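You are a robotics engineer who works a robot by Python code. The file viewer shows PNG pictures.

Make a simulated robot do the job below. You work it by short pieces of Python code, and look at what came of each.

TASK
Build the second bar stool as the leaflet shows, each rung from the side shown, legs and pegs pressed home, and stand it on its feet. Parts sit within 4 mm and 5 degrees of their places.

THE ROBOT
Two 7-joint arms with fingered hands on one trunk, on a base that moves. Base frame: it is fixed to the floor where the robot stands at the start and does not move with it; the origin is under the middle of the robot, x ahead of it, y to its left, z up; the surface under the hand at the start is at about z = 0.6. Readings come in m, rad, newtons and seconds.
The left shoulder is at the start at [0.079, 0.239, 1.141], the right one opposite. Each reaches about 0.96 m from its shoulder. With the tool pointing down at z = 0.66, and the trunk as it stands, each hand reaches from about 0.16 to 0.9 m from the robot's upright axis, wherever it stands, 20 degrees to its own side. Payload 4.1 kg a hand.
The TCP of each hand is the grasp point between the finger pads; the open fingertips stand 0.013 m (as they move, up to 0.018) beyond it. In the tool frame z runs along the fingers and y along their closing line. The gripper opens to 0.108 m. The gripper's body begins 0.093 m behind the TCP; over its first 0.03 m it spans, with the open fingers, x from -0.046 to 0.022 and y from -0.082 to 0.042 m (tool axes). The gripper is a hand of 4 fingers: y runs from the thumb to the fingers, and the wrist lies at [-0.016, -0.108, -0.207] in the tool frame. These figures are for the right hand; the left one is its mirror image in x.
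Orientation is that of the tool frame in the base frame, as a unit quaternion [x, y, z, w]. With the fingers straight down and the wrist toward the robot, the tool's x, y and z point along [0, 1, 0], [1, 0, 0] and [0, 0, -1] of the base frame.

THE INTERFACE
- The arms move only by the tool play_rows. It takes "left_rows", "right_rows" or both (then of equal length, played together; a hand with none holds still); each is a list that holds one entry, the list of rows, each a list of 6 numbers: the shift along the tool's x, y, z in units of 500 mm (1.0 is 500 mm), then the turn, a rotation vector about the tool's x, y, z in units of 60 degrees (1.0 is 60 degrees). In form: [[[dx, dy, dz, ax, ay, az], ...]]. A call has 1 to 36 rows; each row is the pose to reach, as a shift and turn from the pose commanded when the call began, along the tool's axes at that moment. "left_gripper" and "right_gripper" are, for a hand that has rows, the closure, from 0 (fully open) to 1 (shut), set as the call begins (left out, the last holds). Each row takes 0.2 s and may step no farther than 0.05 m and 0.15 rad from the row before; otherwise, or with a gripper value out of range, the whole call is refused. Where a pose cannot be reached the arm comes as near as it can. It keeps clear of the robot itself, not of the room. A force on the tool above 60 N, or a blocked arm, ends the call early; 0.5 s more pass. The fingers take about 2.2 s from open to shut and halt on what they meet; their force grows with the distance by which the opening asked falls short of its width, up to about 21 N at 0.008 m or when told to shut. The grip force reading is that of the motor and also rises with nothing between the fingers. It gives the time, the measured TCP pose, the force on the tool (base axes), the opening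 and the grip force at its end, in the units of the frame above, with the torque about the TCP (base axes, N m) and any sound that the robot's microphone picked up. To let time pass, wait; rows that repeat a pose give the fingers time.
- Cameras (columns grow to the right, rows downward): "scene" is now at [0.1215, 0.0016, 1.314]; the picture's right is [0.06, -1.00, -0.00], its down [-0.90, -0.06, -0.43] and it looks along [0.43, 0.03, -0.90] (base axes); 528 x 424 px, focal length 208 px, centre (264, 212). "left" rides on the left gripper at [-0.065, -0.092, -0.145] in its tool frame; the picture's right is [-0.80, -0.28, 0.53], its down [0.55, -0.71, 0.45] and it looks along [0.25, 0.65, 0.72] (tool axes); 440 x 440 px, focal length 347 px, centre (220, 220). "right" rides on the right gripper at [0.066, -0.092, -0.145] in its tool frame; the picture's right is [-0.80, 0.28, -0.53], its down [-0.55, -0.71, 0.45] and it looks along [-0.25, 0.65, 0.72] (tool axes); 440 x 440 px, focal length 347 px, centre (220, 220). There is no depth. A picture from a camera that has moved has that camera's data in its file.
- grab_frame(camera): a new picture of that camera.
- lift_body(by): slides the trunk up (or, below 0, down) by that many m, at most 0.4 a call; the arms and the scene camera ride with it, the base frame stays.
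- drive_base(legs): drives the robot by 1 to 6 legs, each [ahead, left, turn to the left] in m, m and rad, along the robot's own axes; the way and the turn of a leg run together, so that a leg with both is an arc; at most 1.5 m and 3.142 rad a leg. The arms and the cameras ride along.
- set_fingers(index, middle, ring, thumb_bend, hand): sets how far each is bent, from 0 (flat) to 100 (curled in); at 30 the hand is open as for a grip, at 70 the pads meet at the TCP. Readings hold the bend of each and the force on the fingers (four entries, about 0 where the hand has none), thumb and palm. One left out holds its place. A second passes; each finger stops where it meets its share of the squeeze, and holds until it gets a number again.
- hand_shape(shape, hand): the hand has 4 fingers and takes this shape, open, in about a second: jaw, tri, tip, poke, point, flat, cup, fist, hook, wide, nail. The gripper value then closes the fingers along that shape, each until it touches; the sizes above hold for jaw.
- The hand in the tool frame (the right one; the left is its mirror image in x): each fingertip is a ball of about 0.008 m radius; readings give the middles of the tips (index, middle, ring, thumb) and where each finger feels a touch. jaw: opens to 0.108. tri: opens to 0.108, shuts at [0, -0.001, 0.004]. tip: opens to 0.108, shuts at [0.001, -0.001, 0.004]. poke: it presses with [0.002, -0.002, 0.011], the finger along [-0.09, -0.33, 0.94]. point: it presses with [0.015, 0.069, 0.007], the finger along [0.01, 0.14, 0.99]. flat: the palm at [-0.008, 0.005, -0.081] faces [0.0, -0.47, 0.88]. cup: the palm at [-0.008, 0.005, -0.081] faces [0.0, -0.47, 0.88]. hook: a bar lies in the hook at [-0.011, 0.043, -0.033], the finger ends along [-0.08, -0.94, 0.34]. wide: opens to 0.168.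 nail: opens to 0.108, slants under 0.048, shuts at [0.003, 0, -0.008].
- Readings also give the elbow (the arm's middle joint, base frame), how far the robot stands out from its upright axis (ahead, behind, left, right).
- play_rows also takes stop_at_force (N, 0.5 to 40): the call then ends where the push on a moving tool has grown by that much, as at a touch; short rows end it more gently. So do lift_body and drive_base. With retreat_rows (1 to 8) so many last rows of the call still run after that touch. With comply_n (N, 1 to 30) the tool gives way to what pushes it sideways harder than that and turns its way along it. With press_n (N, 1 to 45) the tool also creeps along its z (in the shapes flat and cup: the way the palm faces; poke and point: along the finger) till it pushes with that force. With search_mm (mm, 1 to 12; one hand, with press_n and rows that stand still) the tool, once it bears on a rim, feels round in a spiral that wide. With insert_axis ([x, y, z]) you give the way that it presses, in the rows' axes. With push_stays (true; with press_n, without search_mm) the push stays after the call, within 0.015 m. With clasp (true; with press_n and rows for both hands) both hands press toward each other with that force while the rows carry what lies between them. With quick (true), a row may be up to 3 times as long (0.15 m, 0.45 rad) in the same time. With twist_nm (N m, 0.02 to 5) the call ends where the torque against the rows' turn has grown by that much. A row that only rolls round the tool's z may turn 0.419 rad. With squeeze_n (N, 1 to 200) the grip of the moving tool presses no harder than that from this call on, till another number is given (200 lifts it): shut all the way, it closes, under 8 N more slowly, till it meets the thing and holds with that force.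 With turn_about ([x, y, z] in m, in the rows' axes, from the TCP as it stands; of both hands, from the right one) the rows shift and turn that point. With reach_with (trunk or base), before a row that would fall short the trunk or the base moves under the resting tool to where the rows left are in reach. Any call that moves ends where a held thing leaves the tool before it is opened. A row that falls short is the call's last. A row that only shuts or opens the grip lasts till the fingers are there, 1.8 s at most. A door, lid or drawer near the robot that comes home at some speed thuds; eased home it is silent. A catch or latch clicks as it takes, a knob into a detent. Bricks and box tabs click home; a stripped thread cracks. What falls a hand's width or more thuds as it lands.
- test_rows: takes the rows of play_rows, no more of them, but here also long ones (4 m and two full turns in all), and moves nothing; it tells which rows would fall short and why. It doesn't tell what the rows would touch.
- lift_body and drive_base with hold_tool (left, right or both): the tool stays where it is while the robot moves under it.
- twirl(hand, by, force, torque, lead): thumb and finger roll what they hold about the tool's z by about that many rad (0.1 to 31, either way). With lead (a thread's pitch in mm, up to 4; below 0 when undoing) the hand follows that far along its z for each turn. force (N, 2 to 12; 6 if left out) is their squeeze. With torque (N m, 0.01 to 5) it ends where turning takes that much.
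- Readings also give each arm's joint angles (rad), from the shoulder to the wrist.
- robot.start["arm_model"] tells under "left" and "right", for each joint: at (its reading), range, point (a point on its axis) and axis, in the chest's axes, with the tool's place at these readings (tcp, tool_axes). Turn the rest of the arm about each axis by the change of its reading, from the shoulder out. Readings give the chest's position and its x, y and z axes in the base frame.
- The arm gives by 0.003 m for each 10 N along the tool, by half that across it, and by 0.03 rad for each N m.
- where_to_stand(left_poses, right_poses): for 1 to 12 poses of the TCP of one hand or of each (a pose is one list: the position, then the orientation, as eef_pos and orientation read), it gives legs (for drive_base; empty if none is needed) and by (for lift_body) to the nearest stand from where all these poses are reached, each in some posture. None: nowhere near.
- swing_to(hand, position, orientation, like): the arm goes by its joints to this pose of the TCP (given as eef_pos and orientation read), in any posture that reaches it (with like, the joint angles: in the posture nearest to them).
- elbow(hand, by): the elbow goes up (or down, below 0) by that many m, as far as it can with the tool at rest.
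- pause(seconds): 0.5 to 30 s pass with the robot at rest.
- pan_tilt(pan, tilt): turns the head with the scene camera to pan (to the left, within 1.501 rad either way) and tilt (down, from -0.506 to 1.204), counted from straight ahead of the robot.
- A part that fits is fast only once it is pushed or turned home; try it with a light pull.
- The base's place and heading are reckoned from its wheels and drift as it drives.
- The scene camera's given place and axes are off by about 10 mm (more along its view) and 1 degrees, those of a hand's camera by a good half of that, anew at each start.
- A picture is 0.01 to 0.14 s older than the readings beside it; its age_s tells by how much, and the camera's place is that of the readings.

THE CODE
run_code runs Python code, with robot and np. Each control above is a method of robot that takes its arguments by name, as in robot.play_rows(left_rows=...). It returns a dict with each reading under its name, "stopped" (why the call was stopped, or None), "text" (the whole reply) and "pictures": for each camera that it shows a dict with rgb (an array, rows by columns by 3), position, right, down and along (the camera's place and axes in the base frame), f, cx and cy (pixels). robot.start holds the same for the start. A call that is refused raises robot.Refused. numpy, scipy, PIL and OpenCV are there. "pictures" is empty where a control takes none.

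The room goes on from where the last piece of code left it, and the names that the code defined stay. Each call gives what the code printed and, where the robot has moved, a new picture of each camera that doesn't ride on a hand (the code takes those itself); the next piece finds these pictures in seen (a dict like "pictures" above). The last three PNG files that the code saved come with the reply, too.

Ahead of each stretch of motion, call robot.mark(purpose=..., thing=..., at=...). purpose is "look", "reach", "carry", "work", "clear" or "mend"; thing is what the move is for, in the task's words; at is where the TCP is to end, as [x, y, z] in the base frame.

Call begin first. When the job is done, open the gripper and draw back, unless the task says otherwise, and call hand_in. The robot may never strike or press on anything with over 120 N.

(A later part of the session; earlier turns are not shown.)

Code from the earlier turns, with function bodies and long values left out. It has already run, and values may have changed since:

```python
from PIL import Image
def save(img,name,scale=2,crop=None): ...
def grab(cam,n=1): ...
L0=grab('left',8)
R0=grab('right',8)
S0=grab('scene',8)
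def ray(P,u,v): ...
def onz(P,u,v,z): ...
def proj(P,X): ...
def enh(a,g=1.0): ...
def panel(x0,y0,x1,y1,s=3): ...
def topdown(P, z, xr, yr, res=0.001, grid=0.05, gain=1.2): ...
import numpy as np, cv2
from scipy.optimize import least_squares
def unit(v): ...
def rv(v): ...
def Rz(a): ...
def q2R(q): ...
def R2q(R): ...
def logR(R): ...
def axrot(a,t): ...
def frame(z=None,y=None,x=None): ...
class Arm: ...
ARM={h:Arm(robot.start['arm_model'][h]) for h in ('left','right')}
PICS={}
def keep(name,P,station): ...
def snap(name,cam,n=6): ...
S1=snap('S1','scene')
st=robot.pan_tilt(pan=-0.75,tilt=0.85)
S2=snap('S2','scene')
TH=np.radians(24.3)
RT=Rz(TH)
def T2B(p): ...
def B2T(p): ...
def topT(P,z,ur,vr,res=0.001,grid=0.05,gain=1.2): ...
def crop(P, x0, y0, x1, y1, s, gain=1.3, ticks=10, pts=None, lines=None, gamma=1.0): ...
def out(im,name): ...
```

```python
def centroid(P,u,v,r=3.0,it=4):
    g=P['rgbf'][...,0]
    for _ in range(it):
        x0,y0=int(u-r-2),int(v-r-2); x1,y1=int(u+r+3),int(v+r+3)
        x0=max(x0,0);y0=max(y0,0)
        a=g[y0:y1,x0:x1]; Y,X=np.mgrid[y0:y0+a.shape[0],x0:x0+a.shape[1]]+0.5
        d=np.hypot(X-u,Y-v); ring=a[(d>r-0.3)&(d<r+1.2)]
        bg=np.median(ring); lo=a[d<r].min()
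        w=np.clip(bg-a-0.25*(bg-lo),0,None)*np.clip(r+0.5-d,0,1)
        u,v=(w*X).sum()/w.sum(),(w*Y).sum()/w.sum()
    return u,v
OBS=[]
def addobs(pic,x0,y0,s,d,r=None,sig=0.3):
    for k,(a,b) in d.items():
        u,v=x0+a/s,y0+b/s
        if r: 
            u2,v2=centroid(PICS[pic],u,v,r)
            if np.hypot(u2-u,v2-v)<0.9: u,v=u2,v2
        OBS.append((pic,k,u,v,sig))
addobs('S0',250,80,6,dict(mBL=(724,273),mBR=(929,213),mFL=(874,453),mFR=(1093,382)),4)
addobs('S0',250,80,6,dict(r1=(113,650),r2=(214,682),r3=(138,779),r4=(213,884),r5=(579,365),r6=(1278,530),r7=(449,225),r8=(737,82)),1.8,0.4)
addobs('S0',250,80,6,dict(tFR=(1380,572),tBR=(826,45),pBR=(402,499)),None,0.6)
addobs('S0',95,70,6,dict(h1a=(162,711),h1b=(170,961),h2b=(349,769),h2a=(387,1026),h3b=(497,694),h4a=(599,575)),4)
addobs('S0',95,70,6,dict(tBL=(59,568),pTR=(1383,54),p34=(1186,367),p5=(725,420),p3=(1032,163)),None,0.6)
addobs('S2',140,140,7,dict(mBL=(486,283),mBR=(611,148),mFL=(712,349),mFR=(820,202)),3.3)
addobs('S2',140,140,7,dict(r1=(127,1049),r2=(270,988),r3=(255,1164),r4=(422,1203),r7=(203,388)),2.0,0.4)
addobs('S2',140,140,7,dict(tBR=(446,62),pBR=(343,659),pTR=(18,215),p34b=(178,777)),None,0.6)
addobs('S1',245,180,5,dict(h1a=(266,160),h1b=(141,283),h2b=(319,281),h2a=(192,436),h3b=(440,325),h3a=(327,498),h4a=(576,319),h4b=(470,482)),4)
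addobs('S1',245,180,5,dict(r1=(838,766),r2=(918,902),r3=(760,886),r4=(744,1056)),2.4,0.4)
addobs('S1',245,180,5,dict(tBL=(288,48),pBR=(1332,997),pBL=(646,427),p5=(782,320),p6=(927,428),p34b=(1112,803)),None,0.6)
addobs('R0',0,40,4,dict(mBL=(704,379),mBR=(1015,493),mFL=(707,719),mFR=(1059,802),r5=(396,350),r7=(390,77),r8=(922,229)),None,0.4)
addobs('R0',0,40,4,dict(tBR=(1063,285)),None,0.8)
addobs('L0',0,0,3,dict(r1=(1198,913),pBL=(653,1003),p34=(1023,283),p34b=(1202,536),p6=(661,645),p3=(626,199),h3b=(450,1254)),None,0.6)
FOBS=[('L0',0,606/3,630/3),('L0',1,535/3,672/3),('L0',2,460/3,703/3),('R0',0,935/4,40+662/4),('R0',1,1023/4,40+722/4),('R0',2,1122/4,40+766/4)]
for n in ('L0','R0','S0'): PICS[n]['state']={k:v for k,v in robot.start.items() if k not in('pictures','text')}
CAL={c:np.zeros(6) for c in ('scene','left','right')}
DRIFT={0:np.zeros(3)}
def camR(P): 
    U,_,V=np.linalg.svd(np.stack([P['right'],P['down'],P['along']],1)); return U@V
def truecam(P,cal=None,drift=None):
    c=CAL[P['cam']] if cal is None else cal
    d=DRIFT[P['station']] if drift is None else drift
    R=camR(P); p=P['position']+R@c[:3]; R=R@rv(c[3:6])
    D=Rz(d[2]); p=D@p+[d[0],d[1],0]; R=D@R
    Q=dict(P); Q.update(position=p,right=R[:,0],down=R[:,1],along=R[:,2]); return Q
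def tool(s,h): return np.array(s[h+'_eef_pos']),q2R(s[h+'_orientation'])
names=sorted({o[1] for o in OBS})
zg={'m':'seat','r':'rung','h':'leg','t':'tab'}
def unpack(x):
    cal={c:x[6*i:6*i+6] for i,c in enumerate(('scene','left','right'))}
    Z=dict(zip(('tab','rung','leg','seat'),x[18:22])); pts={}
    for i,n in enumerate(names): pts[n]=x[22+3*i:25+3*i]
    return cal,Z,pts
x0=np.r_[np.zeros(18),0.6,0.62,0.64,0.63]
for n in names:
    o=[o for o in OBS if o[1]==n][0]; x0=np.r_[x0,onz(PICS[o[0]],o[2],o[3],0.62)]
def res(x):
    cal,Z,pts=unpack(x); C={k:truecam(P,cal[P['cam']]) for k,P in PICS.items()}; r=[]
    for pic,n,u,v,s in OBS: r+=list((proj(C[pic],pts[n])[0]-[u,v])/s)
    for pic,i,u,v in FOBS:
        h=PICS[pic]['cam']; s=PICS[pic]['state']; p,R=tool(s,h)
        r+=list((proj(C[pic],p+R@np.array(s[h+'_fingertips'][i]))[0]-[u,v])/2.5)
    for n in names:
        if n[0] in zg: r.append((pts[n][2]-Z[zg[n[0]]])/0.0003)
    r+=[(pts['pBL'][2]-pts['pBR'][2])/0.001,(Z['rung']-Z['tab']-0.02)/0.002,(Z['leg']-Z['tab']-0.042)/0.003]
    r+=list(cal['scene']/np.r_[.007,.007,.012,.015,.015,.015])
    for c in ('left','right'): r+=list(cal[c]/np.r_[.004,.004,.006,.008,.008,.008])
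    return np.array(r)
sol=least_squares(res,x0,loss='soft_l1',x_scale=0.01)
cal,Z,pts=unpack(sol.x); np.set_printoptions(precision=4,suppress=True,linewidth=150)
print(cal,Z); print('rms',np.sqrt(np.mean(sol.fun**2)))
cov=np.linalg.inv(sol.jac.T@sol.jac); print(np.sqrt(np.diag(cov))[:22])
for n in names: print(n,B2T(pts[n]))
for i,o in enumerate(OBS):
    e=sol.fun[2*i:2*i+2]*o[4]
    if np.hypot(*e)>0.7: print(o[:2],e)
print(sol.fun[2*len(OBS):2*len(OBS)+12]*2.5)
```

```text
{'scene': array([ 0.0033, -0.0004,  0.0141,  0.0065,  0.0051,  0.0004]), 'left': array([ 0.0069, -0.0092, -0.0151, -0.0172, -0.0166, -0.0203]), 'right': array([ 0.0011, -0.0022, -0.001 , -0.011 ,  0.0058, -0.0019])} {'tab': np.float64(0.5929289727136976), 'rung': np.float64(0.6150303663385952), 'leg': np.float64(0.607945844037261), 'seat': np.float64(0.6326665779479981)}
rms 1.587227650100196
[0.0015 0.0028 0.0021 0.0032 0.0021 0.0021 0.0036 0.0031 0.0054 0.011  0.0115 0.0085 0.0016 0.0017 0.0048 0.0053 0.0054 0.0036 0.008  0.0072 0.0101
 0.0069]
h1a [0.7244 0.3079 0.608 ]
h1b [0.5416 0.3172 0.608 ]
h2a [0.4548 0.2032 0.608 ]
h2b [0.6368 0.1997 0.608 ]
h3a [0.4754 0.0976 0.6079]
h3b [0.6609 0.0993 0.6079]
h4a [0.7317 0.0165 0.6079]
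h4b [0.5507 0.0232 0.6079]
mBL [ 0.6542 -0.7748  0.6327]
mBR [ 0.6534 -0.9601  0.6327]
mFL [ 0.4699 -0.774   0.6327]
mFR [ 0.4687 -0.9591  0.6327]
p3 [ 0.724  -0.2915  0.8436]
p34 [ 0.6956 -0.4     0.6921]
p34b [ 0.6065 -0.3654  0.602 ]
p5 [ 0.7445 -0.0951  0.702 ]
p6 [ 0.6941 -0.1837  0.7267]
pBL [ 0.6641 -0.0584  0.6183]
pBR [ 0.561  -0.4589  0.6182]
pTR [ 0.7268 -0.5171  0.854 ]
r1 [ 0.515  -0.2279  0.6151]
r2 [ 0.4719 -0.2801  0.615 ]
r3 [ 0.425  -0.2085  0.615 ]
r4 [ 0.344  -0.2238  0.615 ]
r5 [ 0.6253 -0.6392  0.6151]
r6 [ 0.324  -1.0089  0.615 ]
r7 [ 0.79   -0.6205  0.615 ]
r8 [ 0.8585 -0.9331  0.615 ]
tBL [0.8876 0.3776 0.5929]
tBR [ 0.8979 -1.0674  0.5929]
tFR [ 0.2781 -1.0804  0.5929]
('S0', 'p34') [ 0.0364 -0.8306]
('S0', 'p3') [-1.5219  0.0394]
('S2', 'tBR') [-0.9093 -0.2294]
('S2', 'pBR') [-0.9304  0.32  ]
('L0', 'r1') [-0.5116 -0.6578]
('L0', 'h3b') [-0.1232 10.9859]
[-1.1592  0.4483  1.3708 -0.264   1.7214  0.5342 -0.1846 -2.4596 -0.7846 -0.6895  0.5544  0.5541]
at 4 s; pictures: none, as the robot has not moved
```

```python
OBS=[(o[0],'h4a')+o[2:] if o[:2]==('L0','h3b') else o for o in OBS]
sol=least_squares(res,x0,loss='soft_l1',x_scale=0.01)
cal,Z,pts=unpack(sol.x)
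print(cal,Z); print('rms',np.sqrt(np.mean(sol.fun**2)))
cov=np.linalg.inv(sol.jac.T@sol.jac); print(np.sqrt(np.diag(cov))[:22])
for n in names: print(n,B2T(pts[n]))
for i,o in enumerate(OBS):
    e=sol.fun[2*i:2*i+2]*o[4]
    if np.hypot(*e)>0.7: print(o[:2],e)
print(sol.fun[2*len(OBS):2*len(OBS)+12]*2.5)
```

```text
{'scene': array([ 0.0041,  0.0064,  0.0116,  0.0135, -0.0024, -0.0065]), 'left': array([-0.0011, -0.0023,  0.0007,  0.0069,  0.0123,  0.0099]), 'right': array([ 0.0023,  0.0002, -0.0018,  0.0034, -0.0013, -0.0046])} {'tab': np.float64(0.5999729891726797), 'rung': np.float64(0.6184601919411724), 'leg': np.float64(0.6609226363435745), 'seat': np.float64(0.6321429101952114)}
rms 4.648870353111259
[0.0014 0.0027 0.0017 0.0029 0.0019 0.0019 0.0023 0.0022 0.0039 0.0079 0.0083 0.0077 0.0015 0.0015 0.0043 0.0042 0.0048 0.0037 0.0065 0.0059 0.0076
 0.0059]
h1a [0.6766 0.291  0.6609]
h1b [0.5061 0.2975 0.6609]
h2a [0.4264 0.1909 0.6609]
h2b [0.5958 0.1897 0.6609]
h3a [0.4471 0.0947 0.6609]
h3b [0.6176 0.098  0.6609]
h4a [0.6832 0.0215 0.661 ]
h4b [0.5174 0.0267 0.6609]
mBL [ 0.6628 -0.7704  0.6322]
mBR [ 0.6639 -0.957   0.6322]
mFL [ 0.4762 -0.7709  0.6321]
mFR [ 0.4769 -0.9565  0.6321]
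p3 [ 0.7692 -0.3145  0.8095]
p34 [ 0.6496 -0.3655  0.7356]
p34b [ 0.5925 -0.3507  0.6238]
p5 [ 0.7164 -0.0851  0.73  ]
p6 [ 0.7257 -0.1913  0.6923]
pBL [ 0.6888 -0.0592  0.5904]
pBR [ 0.5813 -0.4718  0.5905]
pTR [ 0.707  -0.4938  0.8722]
r1 [ 0.5174 -0.2229  0.6184]
r2 [ 0.4709 -0.2746  0.6185]
r3 [ 0.4235 -0.2037  0.6185]
r4 [ 0.3429 -0.2196  0.6185]
r5 [ 0.6286 -0.6329  0.6185]
r6 [ 0.3304 -0.9996  0.6185]
r7 [ 0.795  -0.6124  0.6184]
r8 [ 0.8671 -0.925   0.6185]
tBL [0.8799 0.3855 0.6   ]
tBR [ 0.9033 -1.0551  0.6   ]
tFR [ 0.2846 -1.0655  0.6   ]
('S0', 'p34') [-0.0652  0.9327]
('S0', 'p3') [1.9693 0.1265]
('S1', 'h4a') [-0.3771  0.5947]
('L0', 'h4a') [ -0.0621 -39.0143]
[-0.5132 -1.7499  0.5778 -0.5604 -0.7751  1.9627  0.3882 -1.1216 -0.2501  0.7447  1.058   2.063 ]
at 4 s; pictures: none, as the robot has not moved
```

```python
OBS=[o for o in OBS if o[:2]!=('L0','h4a')]
sol=least_squares(res,x0,loss='soft_l1',x_scale=0.01)
cal,Z,pts=unpack(sol.x)
print(cal,Z); print('rms',np.sqrt(np.mean(sol.fun**2)))
cov=np.linalg.inv(sol.jac.T@sol.jac); print(np.sqrt(np.diag(cov))[:22])
for n in names: print(n,B2T(pts[n]))
for i,o in enumerate(OBS):
    e=sol.fun[2*i:2*i+2]*o[4]
    if np.hypot(*e)>0.7: print(o[:2],e)
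print(sol.fun[2*len(OBS):2*len(OBS)+12]*2.5)
CAL={k:v.copy() for k,v in cal.items()}; PTS={k:v.copy() for k,v in pts.items()}
def chest(s):
    U,_,V=np.linalg.svd(np.array(s['chest axes']).T); return np.array(s['chest position']),U@V
def capsules(h,q):
    # in chest axes: list of (a,b,r,name)
    p,R,P,A=ARM[h].fk(q); sg=1 if h=='right' else -1
    W=P[5]; a6=A[5]; a7=(P[6]-P[5]); a7=a7/np.linalg.norm(a7)
    d5=A[4]*(1 if h=='right' else -1)   # along the forearm
    F=P[4]+d5*((W-P[4])@d5); off=unit(F-W)
    T=lambda x,y,z:p+R@np.array([sg*x,y,z])
    return [(P[1],P[2],0.07,'sh'),(P[2],P[3],0.058,'up'),(P[3]-A[3]*0.025,P[3]+A[3]*0.025,0.052,'elb'),(P[3],P[4],0.048,'fa0'),(P[4],F,0.045,'fa'),
            (W-off*0.012,F+off*0.012,0.050,'wr'),(W,W+a7*0.085,0.045,'l7'),
            (T(-0.012,-0.035,-0.125),T(-0.012,0.0,-0.10),0.040,'palm'),(T(0.066,-0.092,-0.145),T(0.03,-0.08,-0.16),0.025,'cam')]
def draw_caps(P,s):
    C=truecam(P); cp,cR=chest(s); L=[]
    for h in ARM:
        for a,b,r,n in capsules(h,np.array(s[h+'_joint angles'])):
            for t in np.linspace(0,1,4):
                c=cp+cR@(a+(b-a)*t); d=c-C['position']
                if d@C['along']<0.12: continue
                e1=unit(np.cross(d,[0.1,0.2,1])); e2=unit(np.cross(d,e1)); th=np.linspace(0,2*np.pi,30)[:,None]
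                L.append((proj(C,c+r*(np.cos(th)*e1+np.sin(th)*e2)),(0,255,0)))
    return L
out(crop(S0,0,0,528,424,2.5,lines=draw_caps(S0,S0['state']),ticks=50),'a.png')
out(crop(S2,0,0,528,424,2.5,lines=draw_caps(S2,S2['state']),ticks=50),'b.png')
```

```text
{'scene': array([ 0.0042,  0.0026,  0.0122,  0.0101,  0.0006, -0.0033]), 'left': array([ 0.0015, -0.0041, -0.0039, -0.0001,  0.0024, -0.0051]), 'right': array([ 0.0018, -0.0007, -0.0007, -0.0025,  0.0027, -0.0031])} {'tab': np.float64(0.5964198916395381), 'rung': np.float64(0.6165718389921065), 'leg': np.float64(0.6383091784944107), 'seat': np.float64(0.6323779837211986)}
rms 0.3003222955705625
[0.0013 0.0022 0.0016 0.0025 0.0016 0.0015 0.0019 0.0019 0.0039 0.006  0.0062 0.0048 0.0015 0.0014 0.0041 0.0038 0.0046 0.0035 0.0059 0.0057 0.0062
 0.0056]
h1a [0.698  0.2984 0.6383]
h1b [0.5221 0.3062 0.6383]
h2a [0.4393 0.1962 0.6383]
h2b [0.6142 0.1941 0.6383]
h3a [0.4598 0.0961 0.6383]
h3b [0.6364 0.099  0.6383]
h4a [0.7059 0.0188 0.6383]
h4b [0.5323 0.0252 0.6383]
mBL [ 0.6594 -0.7731  0.6324]
mBR [ 0.6597 -0.9592  0.6324]
mFL [ 0.4737 -0.7729  0.6324]
mFR [ 0.4736 -0.9583  0.6324]
p3 [ 0.7566 -0.3063  0.8202]
p34 [ 0.6686 -0.38    0.718 ]
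p34b [ 0.5997 -0.358   0.6135]
p5 [ 0.7311 -0.0899  0.7163]
p6 [ 0.7113 -0.188   0.7082]
pBL [ 0.6801 -0.0595  0.6002]
pBR [ 0.5743 -0.4683  0.6002]
pTR [ 0.7167 -0.5049  0.8643]
r1 [ 0.5174 -0.2256  0.6166]
r2 [ 0.4721 -0.2776  0.6166]
r3 [ 0.4248 -0.2062  0.6166]
r4 [ 0.3439 -0.2219  0.6166]
r5 [ 0.6278 -0.6365  0.6166]
r6 [ 0.328  -1.0049  0.6166]
r7 [ 0.7937 -0.6168  0.6166]
r8 [ 0.8644 -0.9298  0.6166]
tBL [0.8846 0.3825 0.5964]
tBR [ 0.9021 -1.062   0.5964]
tFR [ 0.2821 -1.0734  0.5964]
('S2', 'tBR') [-0.791  -0.1341]
[-0.6683 -1.2986  0.7838 -0.8218 -0.115   1.0142 -0.0638 -1.7958 -0.6172  0.0812  0.7844  1.3972]
Traceback (most recent call last):
  File "code12", line 35, in <module>
    out(crop(S0,0,0,528,424,2.5,lines=draw_caps(S0,S0['state']),ticks=50),'a.png')
                                                   ~~^^^^^^^^^
KeyError: 'state'
at 4 s; pictures: none, as the robot has not moved
```

```python
S0=PICS['S0'];L0=PICS['L0'];R0=PICS['R0']
out(crop(S0,0,0,528,424,2.2,lines=draw_caps(S0,S0['state']),ticks=50),'a.png')
out(crop(S2,0,0,528,424,2.2,lines=draw_caps(S2,S2['state']),ticks=50),'b.png')
for h in ARM:
    cp,cR=chest(st); p,R,_,_=ARM[h].fk(np.array(st[h+'_joint angles'])); print(cp+cR@p-tool(st,h)[0], logR(cR@R@tool(st,h)[1].T))
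# wall corner line seen in S0 and S1
def plane_az(P,u,v):
    C=truecam(P); return B2T(C['position'])[:2],B2T(ray(C,u,v))[:2]
for P,uv in ((S0,(0,88)),(S0,(60,135)),(S0,(100,171)),(S1,(323,2)),(S1,(296,190))):
    o,d=plane_az(P,*uv); print(o,[ (uu,round(float(o[1]+d[1]/d[0]*(uu-o[0])),3)) for uu in (0.89,0.92,0.95,0.98)])
C=truecam(S0); print('base front',[B2T(onz(C,u,v,z)).round(3) for u,v in ((242,281),(288,283)) for z in (0.2,0.3)])
```

```text
[-0.0016  0.0018  0.0005] [ 0.0006  0.0008 -0.0013]
[-0.0019  0.0032  0.0037] [-0.0018 -0.0027  0.0006]
[ 0.1127 -0.0535] [(0.89, 0.431), (0.92, 0.45), (0.95, 0.468), (0.98, 0.487)]
[ 0.1127 -0.0535] [(0.89, 0.418), (0.92, 0.436), (0.95, 0.455), (0.98, 0.473)]
[ 0.1127 -0.0535] [(0.89, 0.421), (0.92, 0.44), (0.95, 0.458), (0.98, 0.476)]
[0.1238 0.0313] [(0.89, 0.43), (0.92, 0.446), (0.95, 0.462), (0.98, 0.477)]
[0.1238 0.0313] [(0.89, 0.425), (0.92, 0.44), (0.95, 0.456), (0.98, 0.471)]
base front [array([ 0.293, -0.001,  0.2  ]), array([ 0.277, -0.006,  0.3  ]), array([ 0.202, -0.217,  0.2  ]), array([ 0.194, -0.202,  0.3  ])]
at 4 s; pictures: a.png, b.png
```

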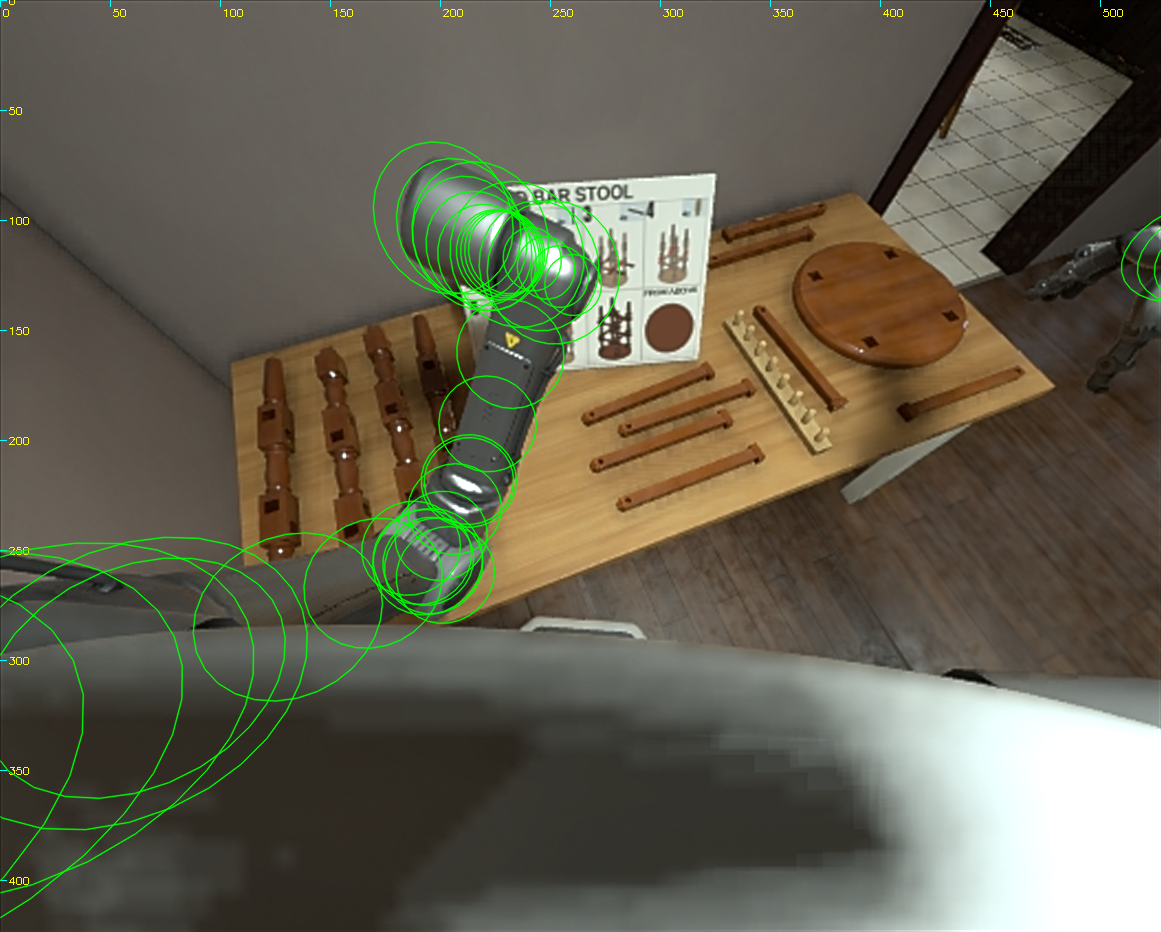

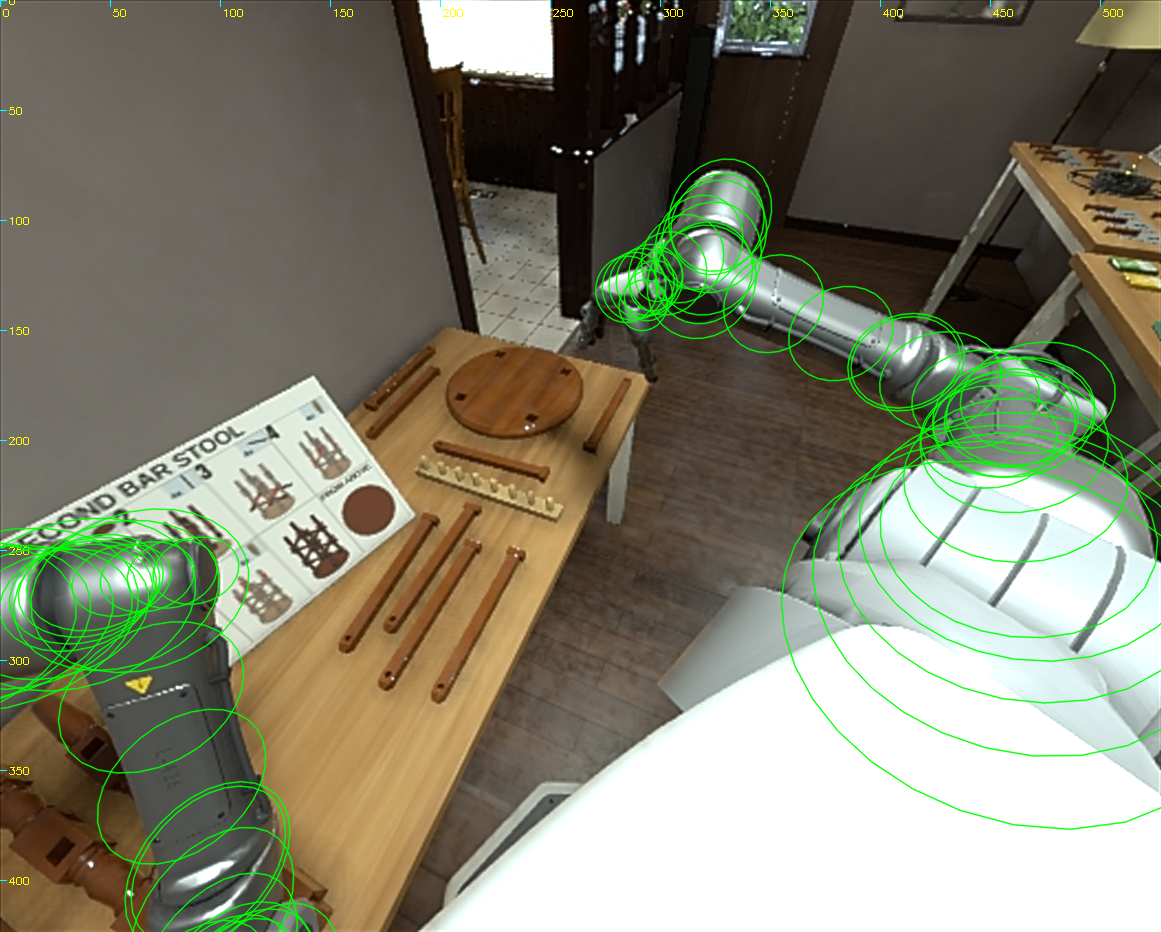

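```python
lib2 = r'''
TH=np.radians(23.6); RT=Rz(TH)
def T2B(p): return np.asarray(p,float)@RT.T
def B2T(p): return np.asarray(p,float)@RT
N_=np.array([1.,0,0]); L_=np.array([0,1.,0]); UP=np.array([0,0,1.])
def sd_box(X,c,R,h):
    d=np.abs((X-c)@R)-h
    return np.linalg.norm(np.maximum(d,0),axis=-1)+np.minimum(d.max(-1),0)
def sd_cyl(X,c,r,z0,z1):
    d=np.stack([np.hypot(X[:,0]-c[0],X[:,1]-c[1])-r,np.abs(X[:,2]-(z0+z1)/2)-(z1-z0)/2],-1)
    return np.linalg.norm(np.maximum(d,0),axis=-1)+np.minimum(d.max(-1),0)
def sd_seg(X,a,b,r):
    ab=b-a; t=np.clip((X-a)@ab/(ab@ab),0,1); return np.linalg.norm(X-a-t[:,None]*ab,axis=1)-r
def chestT(base,lift=0.0):
    # base=(u,v,heading) in the table frame
    R=Rz(base[2]); return np.array([base[0],base[1],1.1388+lift])+R@np.array([0.003,-0.003,0]),R
def spheres(h,q,hand=True,gap=0.07):
    C=[];r=[];nm=[]
    for a,b,rr,n in capsules(h,q):
        if n=='sh': continue
        k=max(2,int(np.linalg.norm(b-a)/0.04)+2)
        for t in np.linspace(0,1,k): C.append(a+(b-a)*t); r.append(rr); nm.append(n)
    if hand:
        p,R,_,_=ARM[h].fk(q); sg=1 if h=='right' else -1; g=gap/2+0.008
        for x in (0.009,-0.028):
            for y,z,rr in ((g,0.004,0.009),(g*0.6+0.025,-0.03,0.011),(0.03+0.3*g,-0.065,0.013)):
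                C.append(p+R@np.array([sg*x,y,z])); r.append(rr); nm.append('fing')
        for y,z,rr in ((-g,0.002,0.009),(-g*0.7-0.015,-0.035,0.012),(-0.04,-0.075,0.022)):
            C.append(p+R@np.array([-sg*0.003,y,z])); r.append(rr); nm.append('fing')
    return np.array(C),np.array(r),np.array(nm)
def clearance(h,q,cT,env,held=None,gap=0.07,detail=False,other=None):
    C,r,nm=spheres(h,q,gap=gap)
    if held is not None:
        p,R,_,_=ARM[h].fk(q)
        C=np.vstack([C,p+held[0]@R.T]); r=np.r_[r,held[1]]; nm=np.r_[nm,['held']*len(held[1])]
    X=C@cT[1].T+cT[0]; best=(9,'','')
    res={}
    for name,(f,skip) in env.items():
        d=f(X)-r
        if skip: d=np.where(np.isin(nm,skip),9,d)
        i=d.argmin(); res[name]=(d[i],nm[i])
    d=np.minimum(sd_box(C,np.array([0,0,-0.12]),np.eye(3),np.array([0.08,0.10,0.19]))-0.06, sd_cyl(C,(0,0),0.15,-1.0,-0.3))
    d=np.minimum(d,np.linalg.norm(C-[0.03,0,0.2],axis=1)-0.13)-r
    d=np.where(nm=='up',d+0.035,d); i=d.argmin(); res['body']=(d[i],nm[i])
    if other is not None:
        D=np.linalg.norm(C[:,None]-other[0][None],axis=2)-r[:,None]-other[1][None]; i=np.unravel_index(D.argmin(),D.shape); res['other']=(D[i],nm[i[0]])
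    if detail: return res
    k=min(res,key=lambda k:res[k][0]); return res[k][0],k+':'+res[k][1]
rng=np.random.default_rng(0)
def iksols(h,pT,RT_,cT,n=30,seeds=()):
    A=ARM[h]; p=cT[1].T@(pT-cT[0]); R=cT[1].T@RT_; S=[]
    for i in range(n+len(seeds)):
        q0=seeds[i] if i<len(seeds) else rng.uniform(A.lim[:,0]*0.8,A.lim[:,1]*0.8)
        q,e,a=A.ik(p,R,q0,iters=40)
        if e<5e-4 and a<3e-3 and all(np.abs(q-s).max()>0.08 for s in S): S.append(q)
    return S
def margin(h,q): A=ARM[h]; return min((q-A.lim[:,0]).min(),(A.lim[:,1]-q).min())
def best(h,pT,R,cT,env,held=None,n=30,qref=None,top=3,gap=0.07,show=True,other=None,wq=0.01):
    L=[]
    for q in iksols(h,pT,R,cT,n,[] if qref is None else [qref]):
        c,w=clearance(h,q,cT,env,held,gap,other=other); m=margin(h,q)
        s=min(c,0.06)+0.1*min(m,0.3)-(0 if qref is None else wq*np.linalg.norm(q-qref))
        L.append((s,c,w,m,q))
    L.sort(key=lambda t:-t[0])
    if show:
        if not L: print('   none')
        for s,c,w,m,q in L[:top]: print('   clr %.3f %s margin %.2f'%(c,w,m),q.round(2),'elbow',(cT[0]+cT[1]@ARM[h].fk(q)[2][3]).round(2))
    return L
'''
open('lib2.py','w').write(lib2); exec(lib2)
for n in PTS: print(n,B2T(PTS[n]).round(3),end='; ')
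print()
pBL,pBR,pTR=[B2T(PTS[k]) for k in ('pBL','pBR','pTR')]
ex=unit(pBR-pBL); ey=unit((pTR-pBR)-ex*((pTR-pBR)@ex)); ez=np.cross(ex,ey); print(ex,ey,ez,np.linalg.norm(pBR-pBL),np.linalg.norm(pTR-pBR))
LEAF=((pBL+pTR)/2,np.stack([ex,ey,ez],1),np.array([np.linalg.norm(pBR-pBL)/2+0.003,np.linalg.norm(pTR-pBR)/2+0.003,0.005]))
ZT=0.598
ENV0={'lwall':(lambda X:0.43-X[:,1],()),
      'bwall':(lambda X:np.where(X[:,1]>-1.35,0.91-X[:,0],np.hypot(np.maximum(0.91-X[:,0],0),X[:,1]+1.35)),()),
      'table':(lambda X:sd_box(X,np.array([0.585,-0.335,ZT-0.04]),np.eye(3),np.array([0.31,0.73,0.04])),('fing','held')),
      'leaf':(lambda X:sd_box(X,*LEAF),())}
cT0=chestT((0,0,-TH))
for h in ARM: print(h,clearance(h,np.array(st[h+'_joint angles']),cT0,ENV0,detail=True))
# leg grasps: index toward the foot, on the middle turned section
LEGS={1:(0.556,0.312,+1),2:(0.578,0.202,-1),3:(0.600,0.106,-1),4:(0.566,0.031,+1)}
def leggrasp(h,k):
    u,v,s=LEGS[k]; sg=1 if h=='right' else -1
    return np.array([u,v,ZT+0.021]),frame(z=-UP,x=sg*s*N_)
for base in ((0,0,-TH),(0.0,-0.05,0),(0,-0.05,0.4)):
    print('BASE',base); cT=chestT(base)
    for h,k in (('left',1),('left',2),('right',3),('right',4)):
        print(' ',h,k); best(h,*leggrasp(h,k),cT,ENV0,top=2,qref=np.array(st[h+'_joint angles']),wq=0.003)
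```

```text
h1a [0.694 0.307 0.638]; h1b [0.518 0.313 0.638]; h2a [0.437 0.202 0.638]; h2b [0.612 0.202 0.638]; h3a [0.459 0.102 0.638]; h3b [0.635 0.107 0.638]; h4a [0.706 0.027 0.638]; h4b [0.532 0.032 0.638]; mBL [ 0.669 -0.765  0.632]; mBR [ 0.671 -0.951  0.632]; mFL [ 0.483 -0.767  0.632]; mFR [ 0.485 -0.952  0.632]; p3 [ 0.76  -0.297  0.82 ]; p34 [ 0.673 -0.372  0.718]; p34b [ 0.604 -0.351  0.613]; p5 [ 0.732 -0.081  0.716]; p6 [ 0.714 -0.179  0.708]; pBL [ 0.681 -0.051  0.6  ]; pBR [ 0.58  -0.461  0.6  ]; pTR [ 0.723 -0.496  0.864]; r1 [ 0.52  -0.219  0.617]; r2 [ 0.475 -0.272  0.617]; r3 [ 0.427 -0.201  0.617]; r4 [ 0.347 -0.218  0.617]; r5 [ 0.636 -0.629  0.617]; r6 [ 0.34  -1.001  0.617]; r7 [ 0.801 -0.607  0.617]; r8 [ 0.876 -0.919  0.617]; tBL [0.88  0.393 0.596]; tBR [ 0.915 -1.051  0.596]; tFR [ 0.295 -1.07   0.596]; 
[-0.2386 -0.9711  0.    ] [ 0.4725 -0.1161  0.8737] [-0.8484  0.2085  0.4865] 0.4222130399451973 0.30222132063804164
left {'lwall': (np.float64(0.2157852357031143), np.str_('up')), 'bwall': (np.float64(0.31465106808448406), np.str_('fing')), 'table': (np.float64(0.14378708990217745), np.str_('up')), 'leaf': (np.float64(0.18656880461261743), np.str_('fing')), 'body': (np.float64(0.04822006172730627), np.str_('up'))}
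right {'lwall': (np.float64(0.7160800927681927), np.str_('up')), 'bwall': (np.float64(0.594668787800155), np.str_('fing')), 'table': (np.float64(0.4005005100030551), np.str_('palm')), 'leaf': (np.float64(0.42686214225659785), np.str_('fing')), 'body': (np.float64(0.16268002792584352), np.str_('up'))}
BASE (0, 0, np.float64(-0.4118977034706618))
  left 1
   clr 0.056 lwall:fing margin 0.12 [-0.02  0.19  0.13  1.73 -0.46 -1.89  1.72] elbow [0.21 0.25 0.76]
   clr 0.042 body:elb margin 0.24 [ 0.06  0.    0.35  1.69 -0.68 -1.76  1.52] elbow [0.21 0.18 0.76]
  left 2
   clr 0.061 lwall:wr margin 0.24 [ 0.04  0.32  0.37  1.77  0.96 -1.77 -1.26] elbow [0.25 0.29 0.78]
   clr 0.066 lwall:wr margin 0.28 [ 1.2   0.11  2.23  1.44 -0.91 -1.73 -2.72] elbow [0.5  0.04 0.99]
  right 3
   none
  right 4
   none
BASE (0.0, -0.05, 0)
  left 1
   clr 0.056 lwall:fing margin 0.24 [ 0.28  0.07 -0.09  1.43 -0.55 -1.76  1.63] elbow [0.21 0.2  0.78]
   clr 0.048 body:elb margin 0.33 [ 0.3  -0.07  0.1   1.4  -0.73 -1.66  1.51] elbow [0.21 0.16 0.78]
  left 2
   clr 0.060 lwall:wr margin 0.13 [ 0.45  0.07  0.28  1.4   0.64 -1.88 -1.53] elbow [0.27 0.21 0.81]
   clr 0.065 lwall:wr margin 0.14 [ 1.41 -0.03  2.42  1.07 -1.23 -1.44 -2.58] elbow [0.45 0.11 1.05]
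  right 3
   clr 0.079 body:up margin 0.49 [ 0.94  0.09 -1.15  1.07  1.28 -0.86 -0.64] elbow [ 0.39 -0.25  0.92]
   clr 0.081 table:palm margin 0.55 [ 1.11  0.15 -1.46  1.09  1.55 -0.65 -0.59] elbow [ 0.43 -0.25  0.97]
  right 4
   clr 0.053 body:up margin 0.11 [ 1.11 -0.19 -1.55  0.81  1.03 -1.8   2.89] elbow [ 0.38 -0.13  0.95]
   clr 0.043 body:up margin 0.10 [ 1.34 -0.3  -2.17  0.31 -1.38  1.53 -0.64] elbow [ 0.38 -0.08  1.  ]
BASE (0, -0.05, 0.4)
  left 1
   clr 0.056 lwall:fing margin 0.29 [ 0.59 -0.02 -0.62  1.07 -0.27 -1.72  1.85] elbow [0.21 0.24 0.83]
   clr 0.051 lwall:elb margin 0.34 [ 1.46  0.2  -2.23  0.92 -1.65  1.14 -0.78] elbow [0.35 0.31 1.08]
  left 2
   clr 0.049 lwall:elb margin 0.53 [ 0.81  0.13 -0.59  0.96  1.2  -1.44 -1.42] elbow [0.26 0.31 0.89]
   clr 0.032 lwall:elb margin 0.60 [ 0.85  0.2  -0.75  0.97  1.35 -1.36 -1.38] elbow [0.26 0.33 0.91]
  right 3
   clr 0.081 table:palm margin 0.81 [ 0.49  0.4  -0.65  1.54  0.92 -1.09 -0.51] elbow [ 0.4  -0.27  0.84]
   clr 0.081 table:palm margin 0.90 [ 0.55  0.5  -0.8   1.55  0.99 -0.98 -0.42] elbow [ 0.43 -0.29  0.86]
  right 4
   clr 0.081 table:palm margin 0.45 [ 1.25  0.36 -1.83  1.03 -1.66  1.56 -0.19] elbow [ 0.52 -0.12  1.03]
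   clr 0.081 table:palm margin 0.19 [ 1.48  0.23 -2.37  1.04 -1.14  1.24 -0.24] elbow [ 0.51 -0.06  1.09]
at 4 s; pictures: none, as the robot has not moved
```

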